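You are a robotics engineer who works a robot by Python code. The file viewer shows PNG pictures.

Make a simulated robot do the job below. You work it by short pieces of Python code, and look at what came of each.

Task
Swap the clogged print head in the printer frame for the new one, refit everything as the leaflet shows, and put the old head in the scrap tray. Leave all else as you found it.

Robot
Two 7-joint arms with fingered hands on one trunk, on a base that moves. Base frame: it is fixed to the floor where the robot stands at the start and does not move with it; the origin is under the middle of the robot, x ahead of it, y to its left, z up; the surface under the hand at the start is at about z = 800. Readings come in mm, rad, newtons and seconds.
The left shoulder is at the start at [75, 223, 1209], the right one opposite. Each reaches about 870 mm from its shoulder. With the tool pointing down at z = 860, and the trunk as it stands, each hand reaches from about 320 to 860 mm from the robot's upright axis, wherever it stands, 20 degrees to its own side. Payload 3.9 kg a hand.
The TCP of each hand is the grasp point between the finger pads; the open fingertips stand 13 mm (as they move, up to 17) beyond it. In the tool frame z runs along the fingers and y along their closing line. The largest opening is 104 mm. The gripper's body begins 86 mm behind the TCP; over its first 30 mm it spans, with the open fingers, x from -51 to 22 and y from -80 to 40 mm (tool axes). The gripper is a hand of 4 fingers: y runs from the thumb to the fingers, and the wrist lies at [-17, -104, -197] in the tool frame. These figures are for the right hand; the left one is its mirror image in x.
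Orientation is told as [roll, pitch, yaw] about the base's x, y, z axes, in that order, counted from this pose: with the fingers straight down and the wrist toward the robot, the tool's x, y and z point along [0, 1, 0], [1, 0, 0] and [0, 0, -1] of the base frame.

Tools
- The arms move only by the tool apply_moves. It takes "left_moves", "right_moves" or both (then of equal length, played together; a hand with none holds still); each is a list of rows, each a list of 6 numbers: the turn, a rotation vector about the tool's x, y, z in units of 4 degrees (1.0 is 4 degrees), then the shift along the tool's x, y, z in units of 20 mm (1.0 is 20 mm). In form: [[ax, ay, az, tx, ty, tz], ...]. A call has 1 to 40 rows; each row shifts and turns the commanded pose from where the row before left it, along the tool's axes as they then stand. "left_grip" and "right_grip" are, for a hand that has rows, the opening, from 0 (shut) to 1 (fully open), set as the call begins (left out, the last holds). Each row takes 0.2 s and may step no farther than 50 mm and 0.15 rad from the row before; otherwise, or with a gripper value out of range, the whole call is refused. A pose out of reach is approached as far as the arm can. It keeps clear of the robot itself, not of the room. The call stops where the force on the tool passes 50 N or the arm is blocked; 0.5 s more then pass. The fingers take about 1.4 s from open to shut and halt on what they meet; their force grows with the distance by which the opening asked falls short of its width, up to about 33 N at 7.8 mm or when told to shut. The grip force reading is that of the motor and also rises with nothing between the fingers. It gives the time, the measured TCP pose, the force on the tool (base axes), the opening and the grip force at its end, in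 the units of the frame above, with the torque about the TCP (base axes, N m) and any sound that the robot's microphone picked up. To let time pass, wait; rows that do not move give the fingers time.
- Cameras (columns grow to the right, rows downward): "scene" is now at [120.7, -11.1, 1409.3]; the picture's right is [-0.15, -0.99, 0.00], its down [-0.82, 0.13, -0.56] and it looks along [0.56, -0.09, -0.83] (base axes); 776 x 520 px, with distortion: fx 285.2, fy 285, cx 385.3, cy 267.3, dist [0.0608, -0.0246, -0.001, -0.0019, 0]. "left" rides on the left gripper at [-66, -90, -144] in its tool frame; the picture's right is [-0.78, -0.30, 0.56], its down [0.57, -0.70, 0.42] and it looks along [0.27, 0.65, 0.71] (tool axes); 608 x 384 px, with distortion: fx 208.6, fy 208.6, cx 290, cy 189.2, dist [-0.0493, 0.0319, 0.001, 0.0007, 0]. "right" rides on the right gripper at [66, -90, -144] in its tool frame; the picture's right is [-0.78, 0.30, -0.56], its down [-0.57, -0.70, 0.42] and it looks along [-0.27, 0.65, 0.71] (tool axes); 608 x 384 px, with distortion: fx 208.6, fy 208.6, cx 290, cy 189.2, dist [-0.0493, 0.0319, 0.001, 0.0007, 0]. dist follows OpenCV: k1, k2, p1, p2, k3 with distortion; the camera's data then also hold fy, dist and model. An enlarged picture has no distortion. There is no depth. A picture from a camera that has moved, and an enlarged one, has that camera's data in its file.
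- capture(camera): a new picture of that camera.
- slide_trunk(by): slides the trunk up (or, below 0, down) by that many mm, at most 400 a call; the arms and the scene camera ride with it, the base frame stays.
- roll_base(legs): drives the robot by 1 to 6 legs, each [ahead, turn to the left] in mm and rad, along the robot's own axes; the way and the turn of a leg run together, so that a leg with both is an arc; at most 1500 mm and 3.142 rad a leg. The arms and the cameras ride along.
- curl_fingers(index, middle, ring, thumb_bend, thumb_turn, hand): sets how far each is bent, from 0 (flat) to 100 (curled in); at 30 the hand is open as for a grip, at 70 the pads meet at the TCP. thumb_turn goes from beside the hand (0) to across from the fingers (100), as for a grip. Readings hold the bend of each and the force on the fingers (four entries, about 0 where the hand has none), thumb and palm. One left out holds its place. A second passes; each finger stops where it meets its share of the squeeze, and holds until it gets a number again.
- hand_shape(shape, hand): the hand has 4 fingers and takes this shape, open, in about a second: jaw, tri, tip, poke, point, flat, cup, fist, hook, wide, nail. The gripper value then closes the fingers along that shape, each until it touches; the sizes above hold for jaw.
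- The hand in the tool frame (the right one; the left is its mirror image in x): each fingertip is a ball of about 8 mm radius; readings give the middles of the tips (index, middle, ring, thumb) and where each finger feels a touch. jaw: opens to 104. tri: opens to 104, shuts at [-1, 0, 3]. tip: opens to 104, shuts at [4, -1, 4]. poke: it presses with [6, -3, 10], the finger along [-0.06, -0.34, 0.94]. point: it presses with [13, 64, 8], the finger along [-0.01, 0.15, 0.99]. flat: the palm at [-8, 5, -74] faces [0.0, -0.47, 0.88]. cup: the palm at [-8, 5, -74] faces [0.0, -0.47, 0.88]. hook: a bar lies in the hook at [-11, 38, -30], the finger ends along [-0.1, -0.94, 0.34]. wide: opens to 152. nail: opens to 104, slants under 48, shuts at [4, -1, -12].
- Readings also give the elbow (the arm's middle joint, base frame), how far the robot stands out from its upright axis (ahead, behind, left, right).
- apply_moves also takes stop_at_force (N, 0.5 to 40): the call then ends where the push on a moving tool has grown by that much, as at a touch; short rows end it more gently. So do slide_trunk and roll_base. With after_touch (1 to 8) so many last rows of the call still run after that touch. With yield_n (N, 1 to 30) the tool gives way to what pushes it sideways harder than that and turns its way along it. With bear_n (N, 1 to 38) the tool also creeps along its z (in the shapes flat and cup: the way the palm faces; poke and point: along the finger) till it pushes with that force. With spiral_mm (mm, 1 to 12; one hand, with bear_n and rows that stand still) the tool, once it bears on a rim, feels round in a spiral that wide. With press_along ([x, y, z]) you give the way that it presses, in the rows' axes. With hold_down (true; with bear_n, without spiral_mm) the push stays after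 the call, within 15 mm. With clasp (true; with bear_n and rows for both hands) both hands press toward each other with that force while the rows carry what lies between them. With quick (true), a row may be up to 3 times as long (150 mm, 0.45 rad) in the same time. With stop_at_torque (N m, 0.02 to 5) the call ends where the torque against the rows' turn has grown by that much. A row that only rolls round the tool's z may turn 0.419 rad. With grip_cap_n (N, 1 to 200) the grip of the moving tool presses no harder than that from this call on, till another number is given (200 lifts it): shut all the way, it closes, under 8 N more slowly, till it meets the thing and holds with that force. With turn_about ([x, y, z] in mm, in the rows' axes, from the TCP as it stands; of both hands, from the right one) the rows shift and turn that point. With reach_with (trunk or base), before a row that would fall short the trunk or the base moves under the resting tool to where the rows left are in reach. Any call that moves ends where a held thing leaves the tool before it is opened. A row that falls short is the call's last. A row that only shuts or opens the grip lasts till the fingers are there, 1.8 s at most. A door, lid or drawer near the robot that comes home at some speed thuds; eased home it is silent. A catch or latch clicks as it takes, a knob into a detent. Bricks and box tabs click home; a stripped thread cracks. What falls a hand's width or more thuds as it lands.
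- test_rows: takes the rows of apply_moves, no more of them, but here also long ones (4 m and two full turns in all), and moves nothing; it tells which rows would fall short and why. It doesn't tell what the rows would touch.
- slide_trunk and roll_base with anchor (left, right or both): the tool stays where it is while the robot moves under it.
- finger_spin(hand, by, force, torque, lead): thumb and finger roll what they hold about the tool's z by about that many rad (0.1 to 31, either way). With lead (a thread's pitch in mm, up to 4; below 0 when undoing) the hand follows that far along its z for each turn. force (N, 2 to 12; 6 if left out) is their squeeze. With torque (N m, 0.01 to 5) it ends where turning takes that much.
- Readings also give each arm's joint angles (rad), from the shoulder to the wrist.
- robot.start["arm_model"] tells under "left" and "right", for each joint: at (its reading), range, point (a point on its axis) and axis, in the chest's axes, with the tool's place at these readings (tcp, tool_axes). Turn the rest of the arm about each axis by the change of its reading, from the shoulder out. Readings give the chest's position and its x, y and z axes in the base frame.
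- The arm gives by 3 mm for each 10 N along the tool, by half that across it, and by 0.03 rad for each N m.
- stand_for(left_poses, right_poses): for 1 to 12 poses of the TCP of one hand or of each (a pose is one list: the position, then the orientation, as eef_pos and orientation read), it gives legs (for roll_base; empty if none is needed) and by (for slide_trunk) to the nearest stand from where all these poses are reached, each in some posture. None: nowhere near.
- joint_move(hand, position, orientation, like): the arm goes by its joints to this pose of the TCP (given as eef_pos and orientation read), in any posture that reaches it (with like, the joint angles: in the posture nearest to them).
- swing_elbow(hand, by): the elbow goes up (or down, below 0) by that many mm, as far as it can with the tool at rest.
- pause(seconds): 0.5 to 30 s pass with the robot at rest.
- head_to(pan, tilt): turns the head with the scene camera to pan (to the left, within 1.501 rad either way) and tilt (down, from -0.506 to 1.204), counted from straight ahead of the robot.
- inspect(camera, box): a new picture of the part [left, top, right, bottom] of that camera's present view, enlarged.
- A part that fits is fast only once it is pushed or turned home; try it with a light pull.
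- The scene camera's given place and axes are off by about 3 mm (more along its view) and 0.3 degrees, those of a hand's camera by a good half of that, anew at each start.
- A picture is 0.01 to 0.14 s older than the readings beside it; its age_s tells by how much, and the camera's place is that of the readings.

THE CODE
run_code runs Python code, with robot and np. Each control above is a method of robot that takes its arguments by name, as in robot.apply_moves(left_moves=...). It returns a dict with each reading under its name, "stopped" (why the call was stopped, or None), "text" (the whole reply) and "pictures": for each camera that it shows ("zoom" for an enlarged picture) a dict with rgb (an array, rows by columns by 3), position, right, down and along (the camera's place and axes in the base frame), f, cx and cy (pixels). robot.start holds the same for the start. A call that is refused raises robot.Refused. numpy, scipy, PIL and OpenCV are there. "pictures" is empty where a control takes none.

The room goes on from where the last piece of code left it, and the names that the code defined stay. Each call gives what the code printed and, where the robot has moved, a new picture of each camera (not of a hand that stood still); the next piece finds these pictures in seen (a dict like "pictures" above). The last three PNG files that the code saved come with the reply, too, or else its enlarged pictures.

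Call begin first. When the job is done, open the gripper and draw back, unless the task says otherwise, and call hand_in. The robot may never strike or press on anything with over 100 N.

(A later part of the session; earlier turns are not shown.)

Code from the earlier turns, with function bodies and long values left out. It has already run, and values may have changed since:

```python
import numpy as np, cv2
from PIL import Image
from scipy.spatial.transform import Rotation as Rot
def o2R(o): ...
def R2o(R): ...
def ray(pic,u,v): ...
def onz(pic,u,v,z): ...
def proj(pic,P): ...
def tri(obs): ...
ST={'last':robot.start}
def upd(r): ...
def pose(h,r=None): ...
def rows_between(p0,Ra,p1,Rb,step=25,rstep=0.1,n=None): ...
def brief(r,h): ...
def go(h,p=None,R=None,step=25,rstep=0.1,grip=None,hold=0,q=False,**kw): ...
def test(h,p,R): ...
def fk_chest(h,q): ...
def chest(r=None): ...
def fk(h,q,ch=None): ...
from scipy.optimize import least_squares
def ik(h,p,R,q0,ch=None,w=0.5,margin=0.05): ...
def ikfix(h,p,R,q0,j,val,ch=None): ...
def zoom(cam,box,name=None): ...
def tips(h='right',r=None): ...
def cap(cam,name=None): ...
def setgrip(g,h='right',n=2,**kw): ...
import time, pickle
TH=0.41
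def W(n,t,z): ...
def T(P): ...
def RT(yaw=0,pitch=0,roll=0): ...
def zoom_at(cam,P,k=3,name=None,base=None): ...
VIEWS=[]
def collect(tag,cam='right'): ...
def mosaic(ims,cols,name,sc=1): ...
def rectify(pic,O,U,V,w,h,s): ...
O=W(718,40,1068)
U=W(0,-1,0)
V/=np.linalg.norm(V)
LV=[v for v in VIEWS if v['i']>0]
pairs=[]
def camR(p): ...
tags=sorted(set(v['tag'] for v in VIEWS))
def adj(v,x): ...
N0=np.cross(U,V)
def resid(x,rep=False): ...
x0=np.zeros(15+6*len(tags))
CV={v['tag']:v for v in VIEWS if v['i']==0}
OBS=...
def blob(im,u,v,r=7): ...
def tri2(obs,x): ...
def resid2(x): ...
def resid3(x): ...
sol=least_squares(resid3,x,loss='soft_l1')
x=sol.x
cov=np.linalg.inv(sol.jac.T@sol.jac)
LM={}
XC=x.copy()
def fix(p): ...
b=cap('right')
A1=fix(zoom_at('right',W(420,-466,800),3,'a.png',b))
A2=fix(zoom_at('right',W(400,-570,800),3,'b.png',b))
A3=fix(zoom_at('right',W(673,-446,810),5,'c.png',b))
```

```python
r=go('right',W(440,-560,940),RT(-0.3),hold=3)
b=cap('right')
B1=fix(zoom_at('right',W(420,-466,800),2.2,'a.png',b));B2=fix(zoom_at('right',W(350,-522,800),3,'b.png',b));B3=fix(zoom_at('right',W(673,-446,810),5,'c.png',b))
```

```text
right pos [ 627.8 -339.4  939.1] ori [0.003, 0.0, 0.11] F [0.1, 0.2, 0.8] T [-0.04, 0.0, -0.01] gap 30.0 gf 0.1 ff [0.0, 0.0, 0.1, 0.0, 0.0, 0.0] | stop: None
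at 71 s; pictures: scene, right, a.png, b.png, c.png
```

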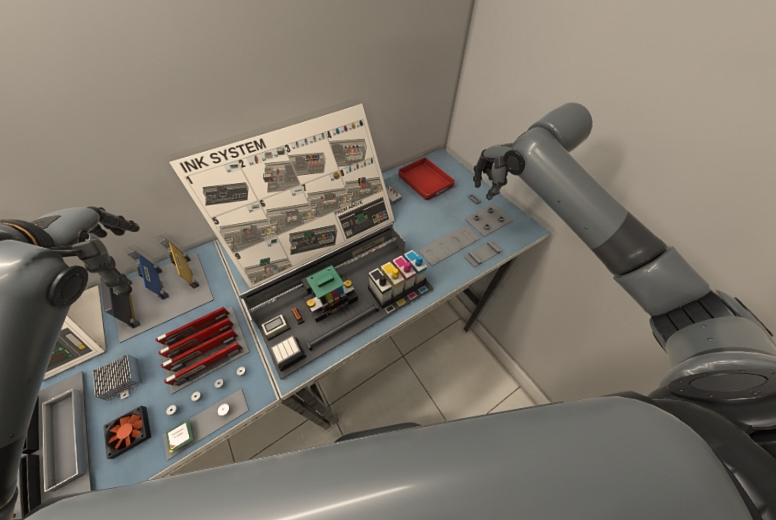

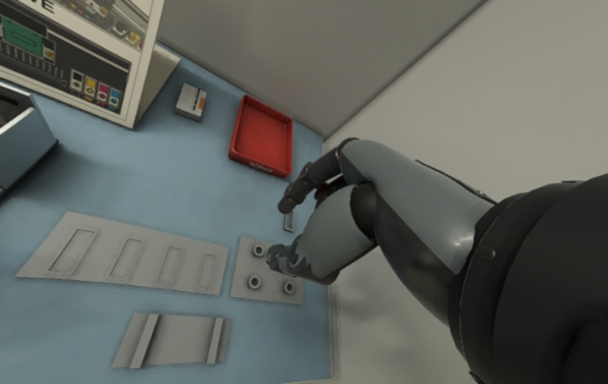

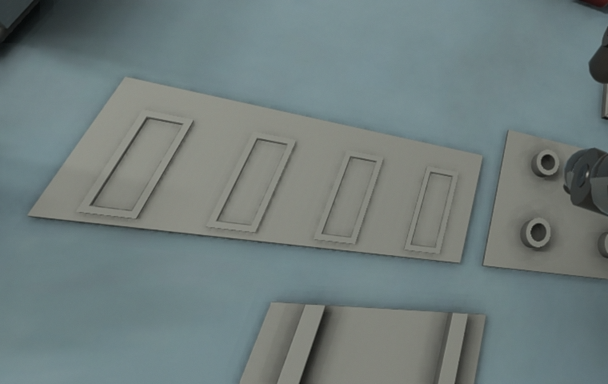

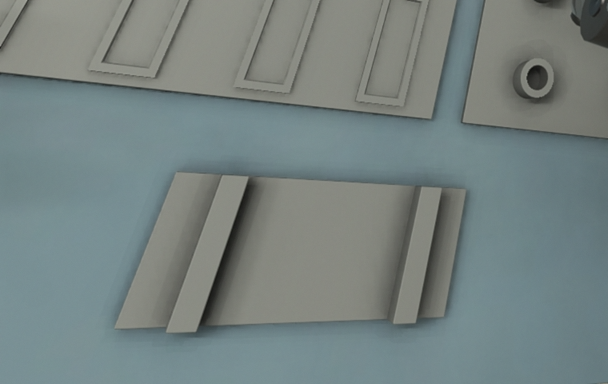

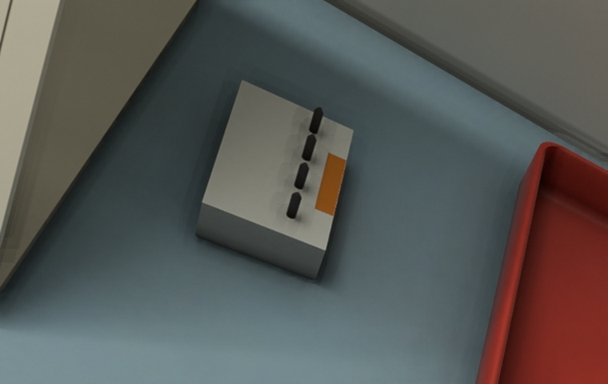

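```python
def tt(name,*obs):
    P,e=tri(obs);print(name,T(P),e);return P
tt('pad FL',(A1,134,145),(B1,28,215));tt('pad BL',(A1,205,39),(B1,126,77));tt('pad FR',(A1,431,309),(B1,461,262))
tt('slot1 BL out',(A1,215,73),(B1,142,110));tt('slot1 BR out',(A1,244,92),(B1,193,120));tt('slot1 FR out',(A1,199,170),(B1,134,217));tt('slot1 FL out',(A1,165,151),(B1,76,210))
tt('rail1 BL',(A2,166,174),(B2,222,175));tt('rail1 BR',(A2,179,180),(B2,248,177));tt('rail1 FR',(A2,141,283),(B2,196,331));tt('rail2 BR',(A2,292,240),(B2,441,188));tt('rail2 FR',(A2,267,341),(B2,415,323));tt('rail2 FL',(A2,254,334),(B2,393,323))
tt('nh BL',(A3,279,106),(B3,242,80));tt('nh BR',(A3,341,149),(B3,353,131));tt('nh FR',(A3,319,237),(B3,326,249));tt('nh FL',(A3,250,191),(B3,203,203));tt('nh FL bottom',(A3,232,211),(B3,197,235));tt('nh FR bottom',(A3,299,254),(B3,316,278))
for a,b_ in zip([(329,134),(325,154),(319,175),(313,196)],[(319,108),(312,135),(304,163),(297,193)]): tt('pin',(A3,*a),(B3,*b_))
for a,b_ in zip([(317,149),(312,168),(306,188),(300,209)],[(314,131),(306,159),(299,187),(291,216)]): tt('pinbase',(A3,*a),(B3,*b_))
for pts in [[(147,117),(184,124),(132,210),(91,205)],[(258,139),(288,144),(251,225),(217,221)],[(353,157),(377,161),(352,237),(323,234)],[(431,171),(453,175),(436,248),(411,245)]]:
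    Q=T([onz(B1,u,v,803.5) for u,v in pts]);print(Q[:,:2].tolist().__repr__()[:0],Q.mean(0),Q[:,0].max()-Q[:,0].min(),Q[:,1].max()-Q[:,1].min())
print(T(onz(A3,116,246,803)))
```

```text
pad FL [ 395.07 -384.    803.53] [0.16, 0.16]
pad BL [ 454.53 -384.    804.07] [0.31, 0.31]
pad FR [ 396.68 -555.3   799.16] [0.77, 0.77]
slot1 BL out [ 440.87 -396.69  807.09] [0.19, 0.19]
slot1 BR out [ 441.95 -414.23  803.44] [0.29, 0.29]
slot1 FR out [ 398.73 -413.96  804.84] [0.33, 0.33]
slot1 FL out [ 398.51 -396.43  805.82] [0.16, 0.16]
rail1 BL [ 371.92 -486.84  811.56] [0.31, 0.31]
rail1 BR [ 372.12 -494.46  810.7 ] [0.68, 0.68]
rail1 FR [ 332.21 -494.83  809.75] [0.67, 0.67]
rail2 BR [ 372.2  -560.93  811.18] [0.42, 0.42]
rail2 FR [ 332.38 -561.23  810.44] [0.72, 0.72]
rail2 FL [ 332.65 -553.41  810.98] [0.69, 0.69]
nh BL [ 698.38 -414.93  816.41] [0.09, 0.09]
nh BR [ 704.65 -450.45  815.08] [0.32, 0.32]
nh FR [ 644.61 -457.96  815.79] [0.08, 0.08]
nh FL [ 640.08 -422.16  815.45] [0.35, 0.35]
nh FL bottom [ 640.14 -422.44  800.82] [0.11, 0.11]
nh FR bottom [ 645.84 -457.96  800.15] [0.09, 0.09]
pin [ 694.48 -439.36  824.74] [0.03, 0.03]
pin [ 678.71 -441.27  826.35] [0.01, 0.01]
pin [ 664.38 -442.88  826.5 ] [0.14, 0.14]
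pin [ 651.36 -444.71  825.73] [0.02, 0.02]
pinbase [ 693.87 -440.05  815.05] [0.32, 0.32]
pinbase [ 678.62 -441.63  816.06] [0.05, 0.05]
pinbase [ 665.51 -443.34  815.47] [0.1, 0.1]
pinbase [ 651.35 -444.95  815.72] [0.12, 0.12]
 [ 420.05 -405.53  803.5 ] 38.09645465448722 13.35765661089556
 [ 420.03 -447.89  803.5 ] 38.42622816465217 12.850982694842628
 [ 420.26 -490.65  803.5 ] 38.61912926730531 13.002778666928862
 [ 420.51 -532.51  803.5 ] 39.19607685517485 13.339777349103201
[ 581.42 -389.45  803.  ]
at 71 s; pictures: none, as the robot has not moved
```

```python
def tp(h='right',r=None):
    p,R=pose(h,r);o=R2o(R);return T(p),np.round([o[0],o[1],o[2]-TH],4)
def show(h='right',r=None):
    r=r or ST['last'];p,o=tp(h,r)
    F=T(np.array(r[h+'_force'],float))
    print(h,'ntz',p,'ori',o.tolist(),'F',F,'Tq',T(np.array(r[h+'_wrist_torque'],float)),'gap',r[h+'_finger_gap'],'gf',r[h+'_gripper_force'],'ff',r[h+'_finger forces'],'stop',r['stopped'],'|',extra(r))
def extra(r):
    keys=('time_s','left_','right_','trunk travel','robot x','stands out','chest ','head pan')
    return ' / '.join(l for l in r['text'].split('\n') if not l.startswith(keys))
def fine(p,R,h='right',tol=0.3,rtol=0.003,it=3,step=25,v=True,**kw):
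    for i in range(it):
        r=go(h,p,R,step=step,hold=2,q=True,**kw)
        if r['stopped']: break
        a,B=pose(h)
        if np.linalg.norm(a-p)<tol and np.linalg.norm(Rot.from_matrix(B.T@R).as_rotvec())<rtol: break
    if v: show(h)
    return r
r=go('right',W(430,-400,970),RT(0),q=True)
r=go('right',W(438.7,-118,960),RT(0),hold=2,q=True);show()
r=upd(robot.hand_shape(shape='tri',hand='right'));r=setgrip(0.3,n=4);show()
for d in [(0,0,0),(1,0,0),(1,0,0),(-1,0,0),(-1,0,0),(0,1,0),(0,1,0),(0,-1,0),(0,-1,0),(0,0,1),(0,0,-1),(0,0,-1),(0.3,0,0),(0.3,0,0),(-0.3,0,0)]:
    r=upd(robot.apply_moves(right_moves=[[0,0,0,d[1]/20,d[0]/20,-d[2]/20],[0]*6,[0]*6]));print(d,*tp())
```

```text
right ntz [ 439.51 -119.71  959.1 ] ori [-0.004, 0.001, 0.001] F [ 0.66  1.02 -0.8 ] Tq [-0.02 -0.01  0.  ] gap 30.0 gf 0.1 ff [0.1, 0.0, 0.0, 0.0, 0.0, 0.0] stop None | right joints allow a turn about the tool's z of: [0.524, -4.189]
right ntz [ 439.59 -119.53  959.2 ] ori [-0.004, 0.001, 0.001] F [ 0.1  -0.26 -0.3 ] Tq [ 0.02 -0.04  0.02] gap 31.0 gf 0.0 ff [0.0, 0.0, 0.0, 0.0, 0.0, 0.0] stop None | right joints allow a turn about the tool's z of: [0.524, -4.189]
(0, 0, 0) [ 439.59 -119.53  959.2 ] [-0.  0.  0.]
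(1, 0, 0) [ 440.56 -119.3   959.2 ] [-0.  0.  0.]
(1, 0, 0) [ 440.51 -119.17  959.3 ] [-0.  0.  0.]
(-1, 0, 0) [ 439.83 -118.22  960.1 ] [-0.  0.  0.]
(-1, 0, 0) [ 439.56 -119.08  959.7 ] [-0.  0.  0.]
(0, 1, 0) [ 439.34 -119.1   959.8 ] [-0.  0.  0.]
(0, 1, 0) [ 439.14 -116.28  960.3 ] [-0.  0.  0.]
(0, -1, 0) [ 439.1  -116.38  960.3 ] [-0.  0.  0.]
(0, -1, 0) [ 437.8  -117.88  960.7 ] [-0.  0.  0.]
(0, 0, 1) [ 437.8  -117.88  960.6 ] [-0.  0.  0.]
(0, 0, -1) [ 437.8  -117.88  960.6 ] [-0.  0.  0.]
(0, 0, -1) [ 438.4  -117.49  958.6 ] [-0.  0.  0.]
(0.3, 0, 0) [ 438.31 -117.45  958.7 ] [-0.  0.  0.]
(0.3, 0, 0) [ 438.31 -117.45  958.7 ] [-0.  0.  0.]
(-0.3, 0, 0) [ 438.4  -117.49  958.7 ] [-0.  0.  0.]
at 90 s; pictures: scene, right
```

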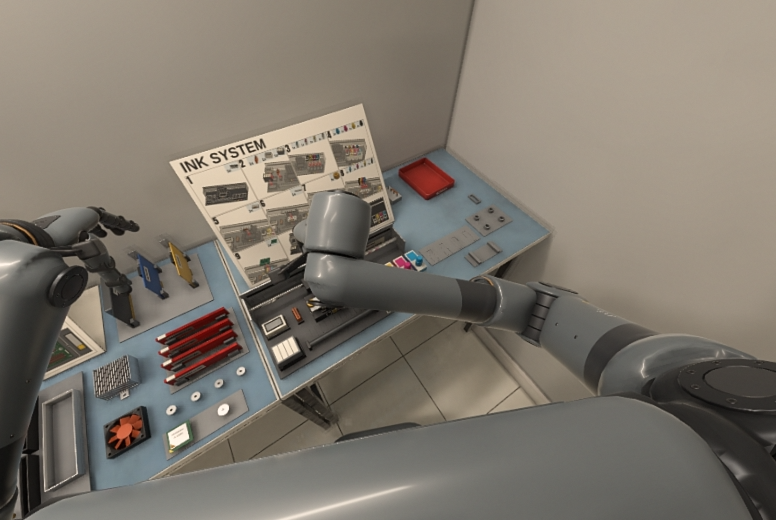

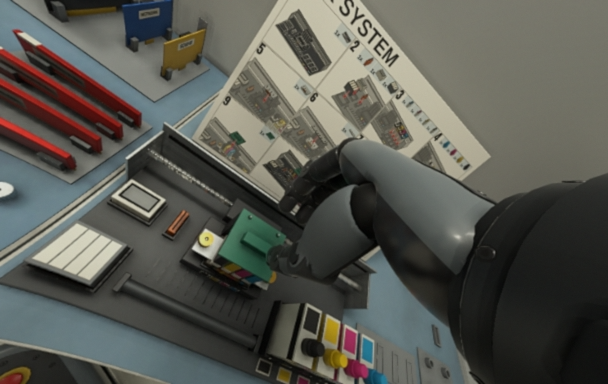

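```python
np.set_printoptions(precision=2,suppress=True,linewidth=170)
def rel(d,h='right',rv=(0,0,0),n=1,hold=2,**kw):
    # d in table axes (n,t,z), rv in table axes
    p,R=pose(h);dw=W(*d);Rb=Rot.from_rotvec(W(*rv)).as_matrix()@R
    rows=rows_between(p,R,p+dw,Rb,n=n)+[[0]*6]*hold
    return upd(robot.apply_moves(**{h+'_moves':rows},**kw))
for d in [(0,0),(0,0),(0.5,0),(0.5,0),(-0.5,0),(0,0.5),(0,0.5),(0,-0.5),(0,-0.5),(0,0)]:
    r=upd(robot.apply_moves(right_moves=[[0,0,0,d[1]/20,d[0]/20,-0.5],[0]*6,[0,0,0,0,0,0.25],[0,0,0,0,0,0.25],[0]*6,[0]*6]));p,o=tp();print(d,p,o.tolist())
```

```text
(0, 0) [ 439.54 -117.88  959.5 ] [-0.004, 0.001, 0.001]
(0, 0) [ 438.96 -117.95  960.5 ] [-0.004, 0.001, 0.001]
(0.5, 0) [ 439.12 -118.35  960.3 ] [-0.004, 0.001, 0.001]
(0.5, 0) [ 440.31 -117.12  959.  ] [-0.004, 0.001, 0.001]
(-0.5, 0) [ 439.44 -118.37  960.5 ] [-0.004, 0.001, 0.001]
(0, 0.5) [ 439.14 -117.81  960.5 ] [-0.004, 0.001, 0.001]
(0, 0.5) [ 439.5  -117.97  960.4 ] [-0.004, 0.001, 0.001]
(0, -0.5) [ 439.74 -118.18  960.2 ] [-0.004, 0.001, 0.001]
(0, -0.5) [ 439.75 -118.4   959.9 ] [-0.004, 0.001, 0.001]
(0, 0) [ 439.74 -118.18  960.3 ] [-0.004, 0.001, 0.001]
at 103 s; pictures: scene
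```

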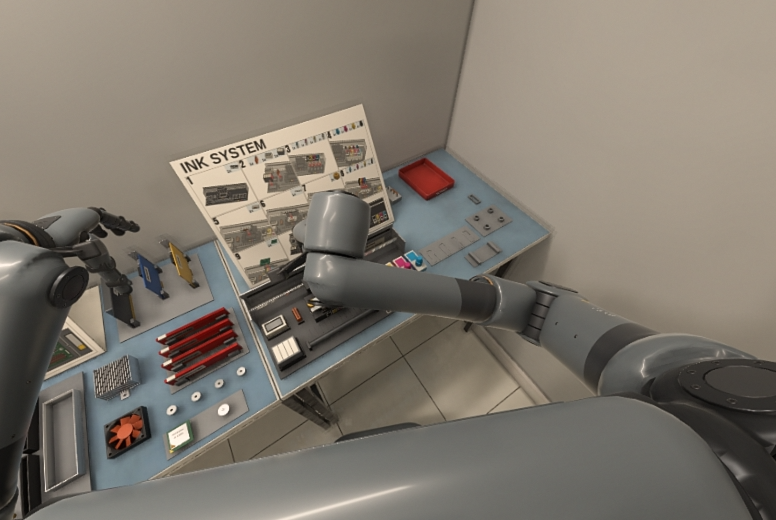

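```python
CAMT={'left':(np.array([-66,-90,-144.]),np.array([[-0.78,-0.30,0.56],[0.57,-0.70,0.42],[0.27,0.65,0.71]]).T),
      'right':(np.array([66,-90,-144.]),np.array([[-0.78,0.30,-0.56],[-0.57,-0.70,0.42],[-0.27,0.65,0.71]]).T)}
def look_pose(h,C,tgt,uv,Rref):
    c,M=CAMT[h];d=M@np.array([(uv[0]-290)/208.6,(uv[1]-189)/208.6,1]);d/=np.linalg.norm(d)
    w=tgt-C;w/=np.linalg.norm(w);a=Rref@d;ax=np.cross(a,w);ang=np.arctan2(np.linalg.norm(ax),a@w)
    R=Rot.from_rotvec(ax/np.linalg.norm(ax)*ang).as_matrix()@Rref
    return C-R@c,R
Rref=np.array([W(1,0,0),W(0,0,1),W(0,-1,0)]).T
for C in [W(400,190,980),W(360,190,960),W(330,160,960)]:
    p,R=look_pose('left',C,W(431,-118,865),(420,200),Rref)
    print(T(p),R2o(R),'wrist',T(p+R@[17,-104,-197]))
    for v in [0.4,0.8,1.2]:
        q,e=ikfix('left',p,R,np.array([0.3,v,0,2.0,0.4,-0.5,0.]),1,v);print('  ',q,round(e,1),T(fk('left',q)[2][3]))
```

```text
[504.86  42.32 960.31] [ 0.17 -0.84 -1.06] wrist [ 466.57  255.93 1013.42]
   [-0.37  0.4   0.38  2.24  1.83 -1.13 -1.19] 0.0 [124.27 320.06 956.83]
   [-0.47  0.8   0.29  2.2   2.18 -0.81 -1.36] 0.0 [ 148.79  406.29 1028.75]
   [-0.49  1.2  -0.15  2.02 -0.13  0.63  0.87] 0.0 [ 194.38  447.81 1109.9 ]
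[483.25  56.27 949.13] [ 0.14 -0.91 -0.91] wrist [417.36 266.07 988.58]
   [-0.56  0.4   0.37  2.31  1.94 -0.95 -1.31] 0.0 [ 71.95 335.61 976.79]
   [-0.64  0.8   0.3   2.26  2.36 -0.67 -1.55] 0.0 [ 106.66  418.14 1049.1 ]
   [-0.68  1.2  -0.14  2.16  0.19  0.56  0.5 ] 0.0 [ 160.74  457.26 1126.04]
[468.52  42.48 946.15] [ 0.14 -0.89 -0.79] wrist [377.87 241.97 989.72]
   [-0.68  0.4   0.26  2.43  1.82 -0.74 -1.28] 0.0 [ 39.41 340.98 993.24]
   [-0.74  0.8   0.25  2.4   2.27 -0.45 -1.54] 0.0 [  84.7   421.93 1061.52]
   [-0.77  1.2  -0.14  2.35  0.56  0.39  0.08] 0.0 [ 146.19  460.45 1135.08]
at 103 s; pictures: none, as the robot has not moved
```

```python
r=upd(robot.hand_shape(shape='fist',hand='left'))
pL,RL=look_pose('left',W(370,190,975),W(431,-118,865),(420,200),Rref)
tr=test('left',pL,RL)
if 'every row' in tr['text']:
    r=go('left',pL,RL,hold=2,q=True);show('left');print(r['left_joint angles'],T(r['left_elbow']))
    z=zoom_at('left',W(431,-118,875),4,'a.png')
```

```text
[427.08 243.18 957.88] every row is in reach
left fingertips at the last pose, as now bent (base frame): [[389.0, 269.0, 989.0], [402.0, 283.0, 988.0], [414.0, 299.0, 988.0], [406.0, 227.0, 982.0]]
left ntz [489.23  53.64 958.1 ] ori [0.161, -0.866, -1.365] F [-0.71 -0.89 -0.6 ] Tq [-0.    0.02  0.  ] gap 0.2 gf 0.0 ff [0.1, 0.1, 0.1, 0.0, 0.0, 0.0] stop None | left joints allow a turn about the tool's z of: [4.014, -1.222]
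[-0.691, 1.382, -0.117, 2.208, 0.396, 0.557, 0.387] [ 192.94  462.74 1164.5 ]
at 109 s; pictures: scene, left, a.png
```

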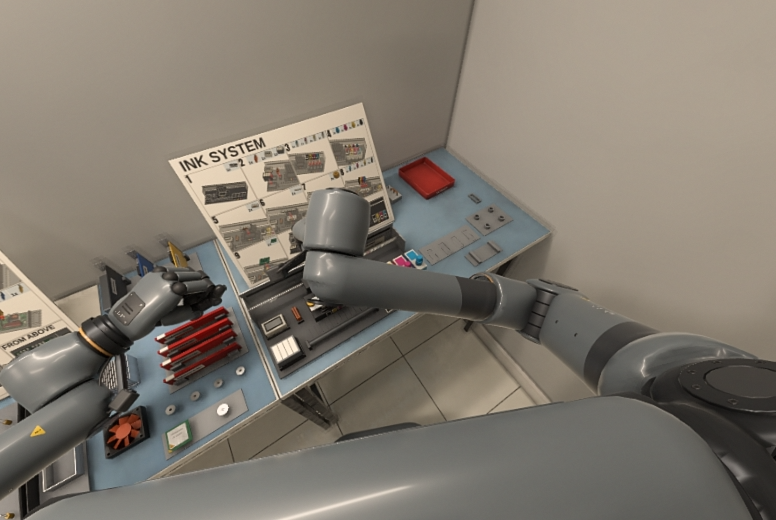

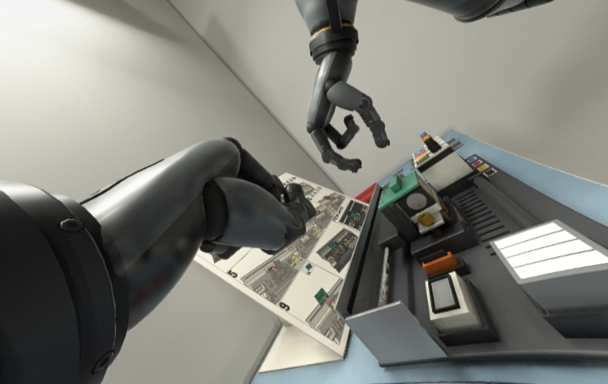

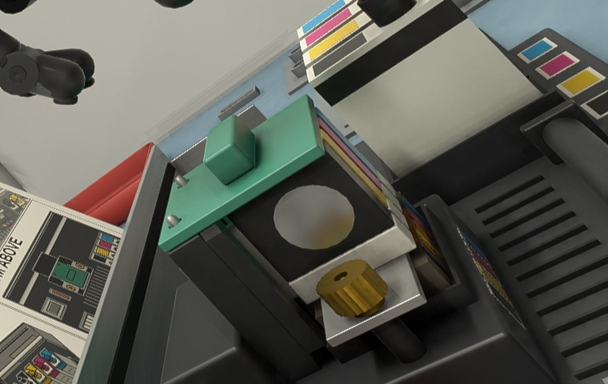

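```python
def upright(pic,P,mm=0.2,size=(800,600),up=(0,0,1)):
    o=np.array(pic['position'],float);a=P-o;D=np.linalg.norm(a);a=a/D
    rt=np.cross(a,np.array(up,float));rt/=np.linalg.norm(rt);dn=np.cross(a,rt)
    f=D/mm;w,h=size
    Kv=np.array([[f,0,w/2],[0,f,h/2],[0,0,1]]);Ks=np.array([[pic['f'],0,pic['cx']],[0,pic['f'],pic['cy']],[0,0,1]])
    Hm=Ks@camR(pic).T@np.array([rt,dn,a]).T@np.linalg.inv(Kv)
    im=cv2.warpPerspective(pic['rgb'],Hm,(w,h),flags=cv2.INTER_CUBIC|cv2.WARP_INVERSE_MAP)
    q=dict(pic);q.update(rgb=im,position=o,right=rt,down=dn,along=a,f=f,cx=w/2,cy=h/2,fixed=True);return q
def look(cam,P,mm=0.2,size=(800,600),name=None,pts=None,lines=None,gam=0.8,k=None):
    # upright, stitched from several zooms
    b=cap(cam);b['cam']=cam;H,Wd=b['rgb'].shape[:2]
    z0=fix(zoom_at(cam,P,2,base=b));q=upright(z0,P,mm,size)
    w,h=size;cs=[ray(q,u,v) for u,v in[(0,0),(w,0),(w,h),(0,h),(w/2,0),(w/2,h),(0,h/2),(w,h/2)]]
    uv=np.array([proj(b,o+300*d)[0] for o,d in cs]);lo=np.maximum(uv.min(0)-2,0);hi=np.minimum(uv.max(0)+2,[Wd,H])
    pxmm=np.linalg.norm(uv[4]-uv[5])/h; kk=k or min(6,max(1.5,1/pxmm))
    nx=int(np.ceil((hi[0]-lo[0])/(Wd/kk)*0.9));ny=int(np.ceil((hi[1]-lo[1])/(H/kk)*0.9))
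    out=q['rgb'].copy()
    xs=np.linspace(lo[0],hi[0],nx+1);ys=np.linspace(lo[1],hi[1],ny+1)
    for i in range(nx):
        for j in range(ny):
            z=zoom(cam,[max(0,xs[i]-2),max(0,ys[j]-2),min(Wd,xs[i+1]+3),min(H,ys[j+1]+3)]);z['cam']=cam;z=fix(z)
            t=upright(z,P,mm,size)['rgb'];z['rgb']=np.full_like(z['rgb'],255);m=cv2.erode(upright(z,P,mm,size)['rgb'][...,0],np.ones((5,5),np.uint8))>250
            out[m]=t[m]
    q['rgb']=out
    if name: draw(q,name,pts,lines,gam)
    return q
def draw(q,name,pts=None,lines=None,gam=0.8):
    im=(255*(q['rgb']/255.)**gam).astype(np.uint8).copy()
    for P in (pts if pts is not None else []):
        u,v=proj(q,P)[0];cv2.drawMarker(im,(int(round(u)),int(round(v))),(255,0,0),cv2.MARKER_CROSS,9,1)
    for L in (lines or []):
        uv=proj(q,np.array(L));cv2.polylines(im,[np.round(uv*16).astype(np.int32)],False,(255,0,0),1,cv2.LINE_AA,4)
    Image.fromarray(im).save(name);return im
t0=time.time()
QL=look('left',W(435,-118,875),0.15,(900,700),'a.png',pts=list(LM.values()));print(time.time()-t0)
```

```text
3.902865409851074
at 109 s; pictures: a.png
```

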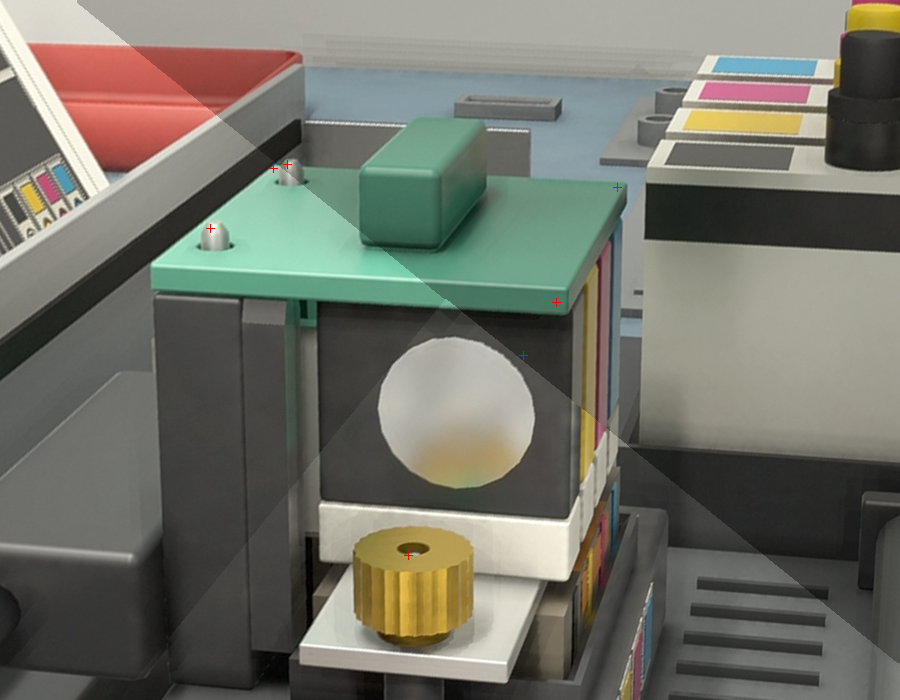

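```python
r=setgrip(0.22,n=4)
r=fine(W(439,-117.5,925),RT(0),it=2)
r=go('right',W(439,-117.5,907),RT(0),step=5,hold=2,q=True,stop_at_force=4);show()
QL=look('left',W(435,-118,900),0.15,(900,600),'a.png')
QR=look('right',W(438,-118,895),0.15,(800,600),'b.png',pts=list(LM.values()))
```

```text
right ntz [ 440.02 -117.54  924.5 ] ori [-0.003, 0.0, 0.001] F [ 1.39 -0.82  0.2 ] Tq [ 0.04  0.01 -0.03] gap 20.1 gf 0.0 ff [0.0, 0.0, 0.0, 0.0, 0.1, 0.0] stop None | right joints allow a turn about the tool's z of: [0.698, -4.189]
right ntz [ 438.65 -117.92  907.9 ] ori [-0.003, 0.0, 0.001] F [-0.22 -0.01  0.7 ] Tq [-0.02 -0.01  0.  ] gap 20.1 gf 0.1 ff [0.0, 0.0, 0.0, 0.0, 0.1, 0.1] stop None | right joints allow a turn about the tool's z of: [0.698, -4.189]
at 113 s; pictures: scene, right, a.png, b.png
```

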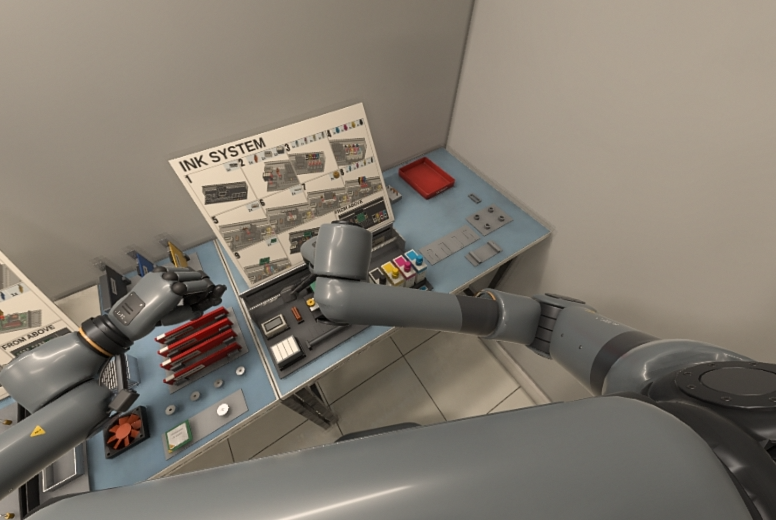

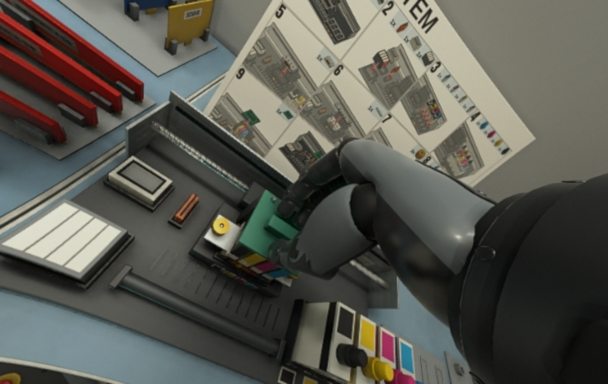

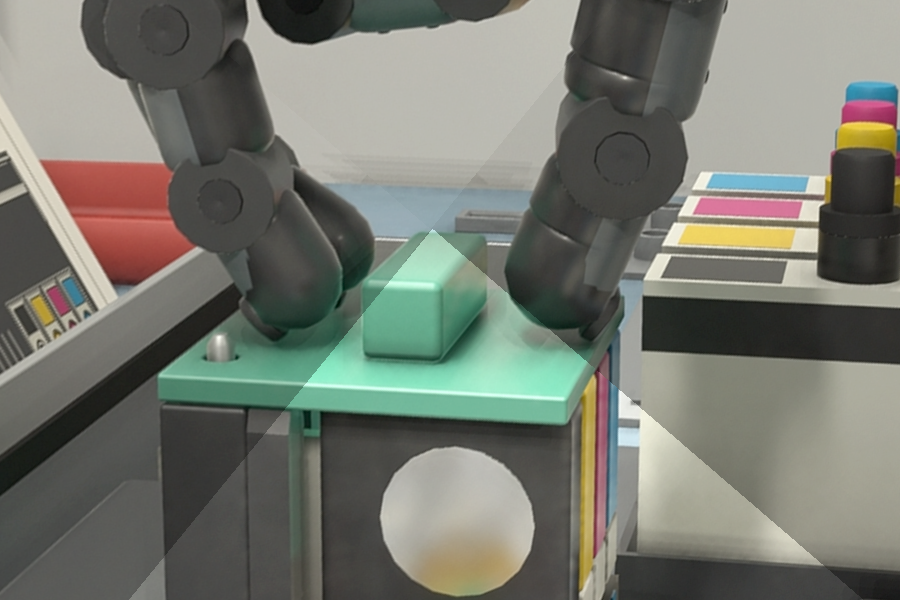

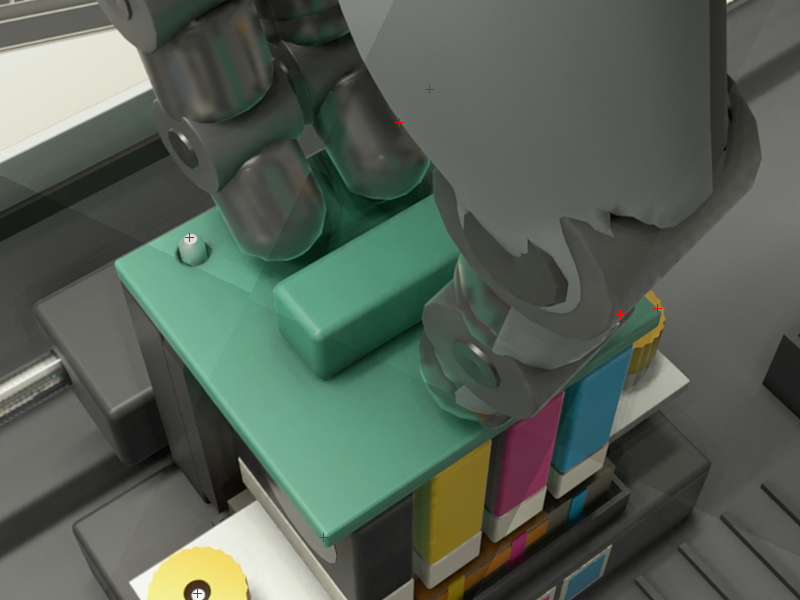

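```python
r=rel((0,0,-5),n=10,hold=0,stop_at_force=2);show();print(r['text'])
```

```text
right ntz [ 438.69 -117.83  907.6 ] ori [-0.003, 0.0, 0.001] F [0.26 0.1  0.5 ] Tq [-0.01  0.01 -0.03] gap 22.6 gf 0.0 ff [0.1, 0.0, 0.1, 0.0, 0.0, 0.1] stop stopped in row 4 (right hand): the force on the tool changed by as much as was asked; the commanded pose now lies on the row's line, as far along as the tool got | right joints allow a turn about the tool's z of: [0.698, -4.189] / stopped in row 4 (right hand): the force on the tool changed by as much as was asked; the commanded pose now lies on the row's line, as far along as the tool got
time_s: 114.2
left_eef_pos: [427.4, 244.1, 958.1]
left_orientation: [0.159, -0.865, -0.954]
left_force: [-0.1, 0.1, -0.7]
left_wrist_torque: [-0.02, 0.01, -0.04]
left_finger_gap: 0.2
left_gripper_force: 0.1
left_shape: fist
left_bend: [100.0, 100.0, 100.0, 85.0, 84.0]
left_finger forces: [0.0, 0.0, 0.0, 0.0, 0.1, 0.0]
left_fingertips: [[-8.5, -4.5, -55.1], [11.3, -7.2, -55.6], [30.0, -9.8, -60.9], [-20.6, 16.9, -19.1]]
left_joint angles: [-0.691, 1.382, -0.117, 2.208, 0.396, 0.555, 0.387]
left_elbow: [-7.5, 501.3, 1164.5]
right_eef_pos: [449.3, 66.8, 907.6]
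right_orientation: [-0.003, 0.0, 0.411]
right_force: [0.2, 0.2, 0.5]
right_wrist_torque: [-0.01, 0.01, -0.03]
right_finger_gap: 22.6
right_gripper_force: 0.0
right_shape: tri
right_bend: [61.0, 62.0, 95.0, 61.0, 100.0]
right_finger forces: [0.1, 0.0, 0.1, 0.0, 0.0, 0.1]
right_fingertips: [[7.4, 19.4, 3.5], [-10.9, 18.7, 4.5], [-29.9, -7.3, -54.1], [0.0, -20.9, 2.5]]
right_joint angles: [0.576, 0.419, -1.073, 2.117, 0.195, -1.538, 0.96]
right_elbow: [252.2, -296.7, 983.4]
right joints allow a turn about the tool's z of: [0.698, -4.189]
trunk travel left (down, up): [-659.0, 281.0]
robot x, y, heading: [5.7, -0.4, -0.001]
stands out: [511.0, 235.0, 575.0, 365.0]
chest position: [-0.6, 0.7, 1206.0]
chest axes: [[1.0, 0.0, -0.0001], [0.0, 1.0, -0.0001], [0.0001, 0.0001, 1.0]]
head pan, tilt: [-0.157, 0.976]
stopped in row 4 (right hand): the force on the tool changed by as much as was asked; the commanded pose now lies on the row's line, as far along as the tool got
at 114 s; pictures: scene
```

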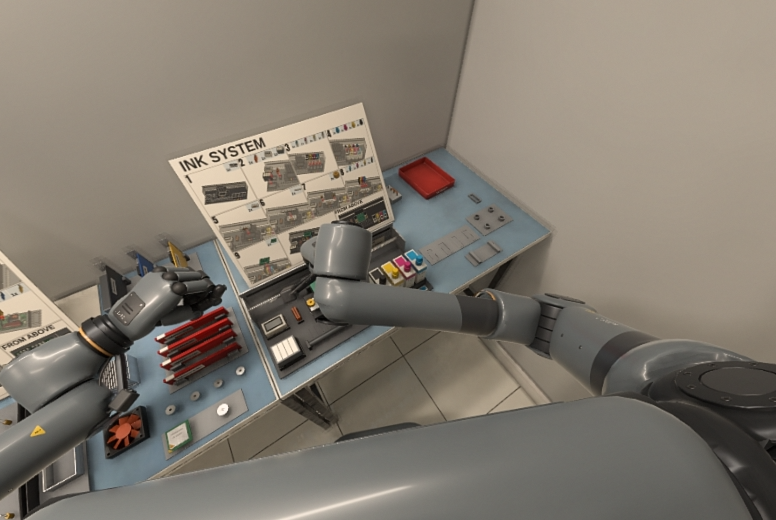

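```python
r=rel((0,0,0.7))
r=setgrip(0.0,n=3,grip_cap_n=12);show();print(tips())
G_cover=pose('right')
QR0=look('right',W(438,-118,895),0.15,(800,600),'b.png',pts=list(LM.values()))
r=rel((0,0,12),n=6,stop_at_force=8);show()
QL=look('left',W(435,-118,900),0.15,(900,600),'a.png')
```

```text
right ntz [ 439.08 -117.68  908.3 ] ori [-0.003, 0.0, 0.003] F [ 0.69  0.57 -0.1 ] Tq [-0.01 -0.04  0.07] gap 9.3 gf 12.4 ff [3.9, 7.3, 0.0, 0.0, 10.1, 0.1] stop None | right joints allow a turn about the tool's z of: [0.698, -4.189]
[[  8.4  12.3   3.3]
 [-10.7  11.1   4. ]
 [-29.9  -7.6 -60.5]
 [  0.  -11.6   2.1]]
right ntz [ 437.74 -118.51  919.7 ] ori [-0.003, 0.0, 0.001] F [ 0.14 -0.17 -0.3 ] Tq [ 0.    0.03 -0.01] gap 9.5 gf 12.0 ff [4.9, 5.8, 0.0, 0.0, 10.6, 0.1] stop None | right joints allow a turn about the tool's z of: [0.698, -4.189] / heard: pop
at 118 s; pictures: scene, right, b.png, a.png
```

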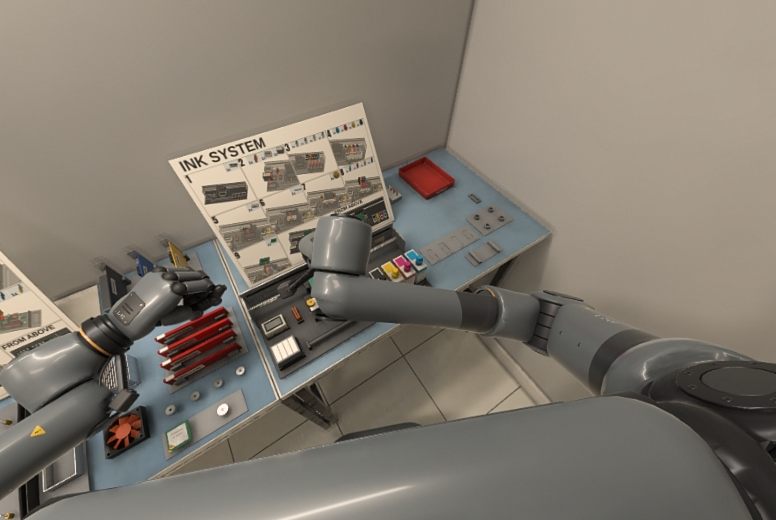

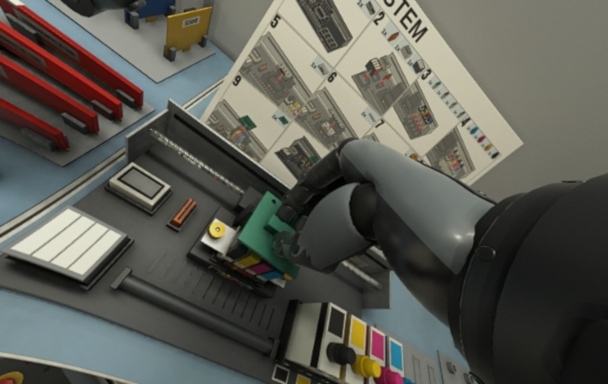

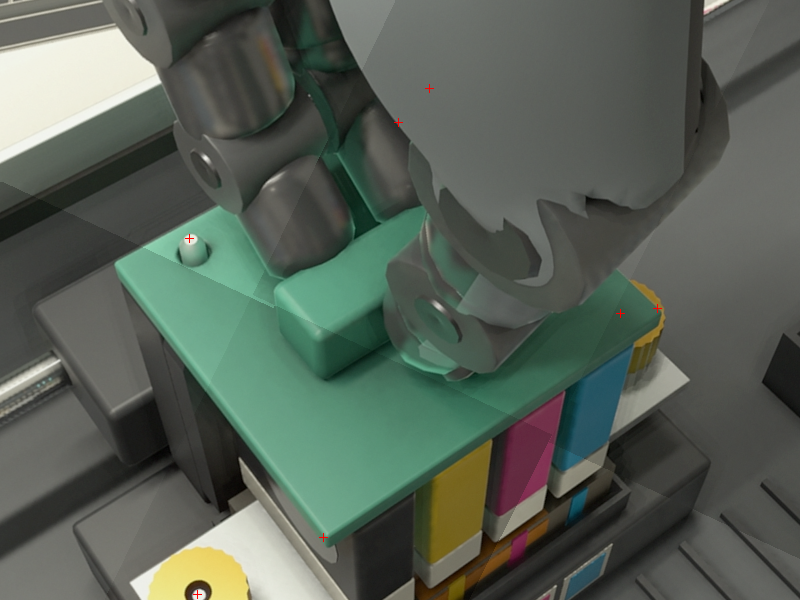

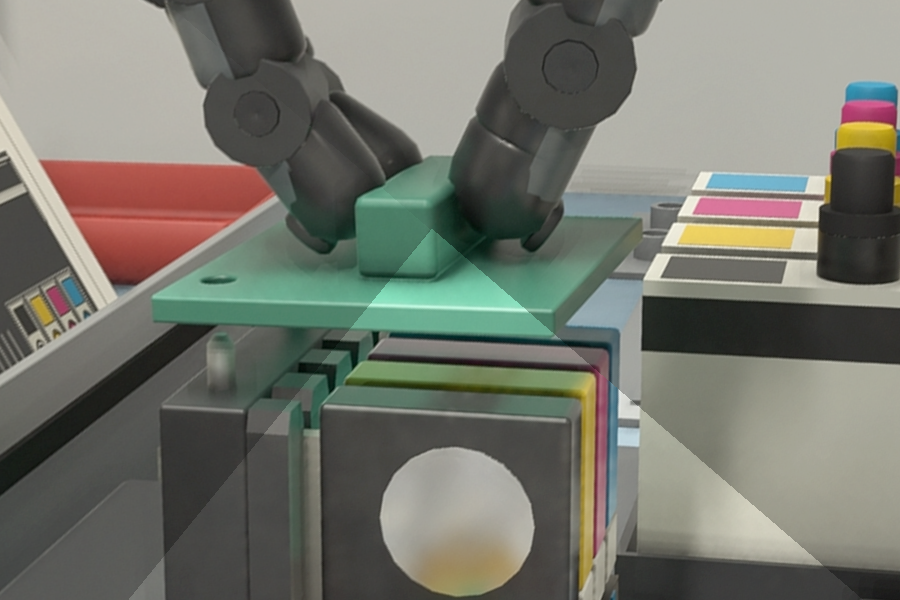

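```python
r=go('right',W(438,-118,965),RT(0),q=True)
r=go('right',W(470,-410,965),RT(0),q=True)
r=go('right',W(505,-415,880),RT(0),q=True)
r=go('right',W(505,-415,828),RT(0),hold=2,step=12,q=True);show()
r=rel((0,0,-16),n=11,hold=0,stop_at_force=3);show()
Q=look('right',W(505,-415,805),0.2,(800,600),'a.png')
```

```text
right ntz [ 507.23 -415.96  826.5 ] ori [-0.002, 0.001, 0.004] F [-0.41  0.07 -1.2 ] Tq [-0.01  0.01 -0.01] gap 9.5 gf 12.4 ff [4.6, 6.4, 0.0, 0.0, 11.0, 0.1] stop None | right joints allow a turn about the tool's z of: [2.618, -1.745]
right ntz [ 506.73 -414.87  817.1 ] ori [0.0, 0.003, 0.004] F [0.03 0.31 1.7 ] Tq [-0.01 -0.06  0.01] gap 9.3 gf 12.2 ff [4.6, 6.3, 0.0, 0.0, 11.4, 0.1] stop stopped in row 9 (right hand): the force on the tool changed by as much as was asked; the commanded pose now lies on the row's line, as far along as the tool got | right joints allow a turn about the tool's z of: [2.618, -1.571] / stopped in row 9 (right hand): the force on the tool changed by as much as was asked; the commanded pose now lies on the row's line, as far along as the tool got
at 127 s; pictures: scene, right, a.png
```

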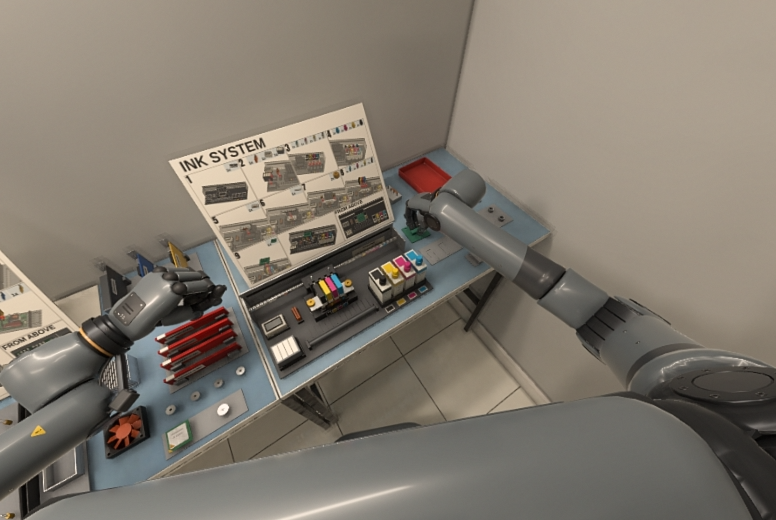

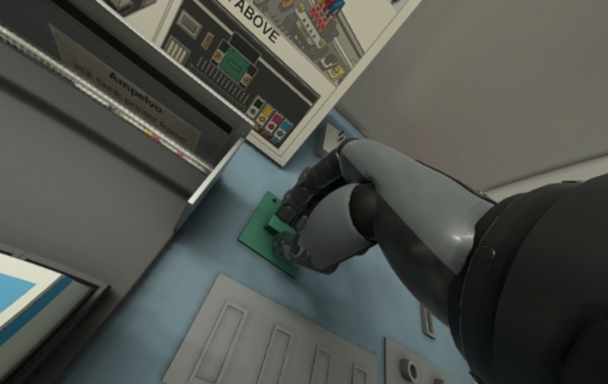

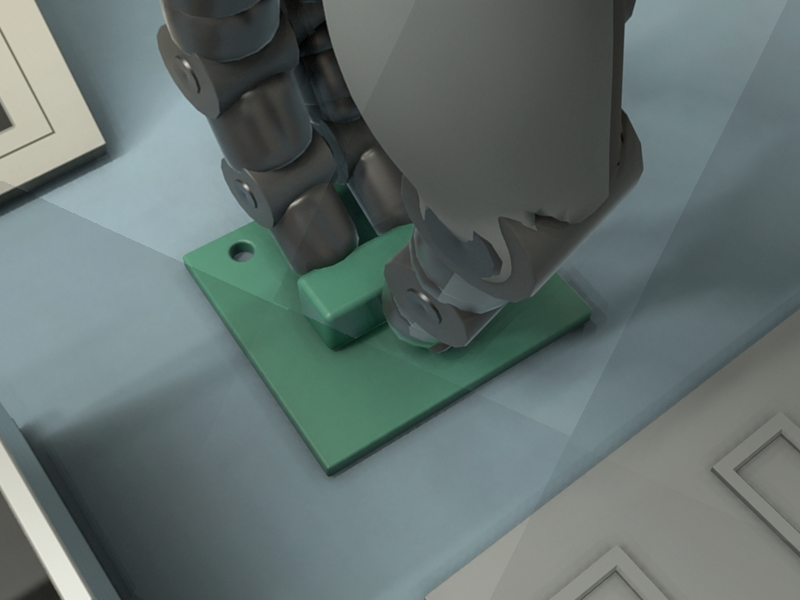

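```python
P_cover=pose('right')
r=setgrip(0.22,n=4);show()
r=go('right',W(505,-415,880),RT(0),step=12,hold=1,q=True)
Qc=look('right',W(505,-415,805),0.2,(700,500),'c.png')
r=go('right',W(470,-400,965),RT(0),q=True)
r=go('right',W(470,-200,950),RT(-0.1),q=True,hold=2);show()
QR=look('right',W(440,-118,880),0.15,(900,700),'a.png')
QL=look('left',W(440,-118,880),0.12,(900,700),'b.png')
```

```text
right ntz [ 506.82 -414.91  816.8 ] ori [0.0, 0.003, 0.004] F [ 0.43 -0.51  0.5 ] Tq [ 0.01 -0.01 -0.02] gap 23.0 gf 0.1 ff [0.1, 0.0, 0.1, 0.0, 0.1, 0.0] stop None | right joints allow a turn about the tool's z of: [2.618, -1.571]
right ntz [ 470.85 -200.39  948.8 ] ori [0.001, -0.003, -0.106] F [-0.22  0.75  1.5 ] Tq [0.01 0.02 0.01] gap 23.0 gf 0.1 ff [0.1, 0.1, 0.0, 0.0, 0.0, 0.0] stop None | right joints allow a turn about the tool's z of: [0.698, -4.014]
at 134 s; pictures: scene, right, c.png, a.png, b.png
```

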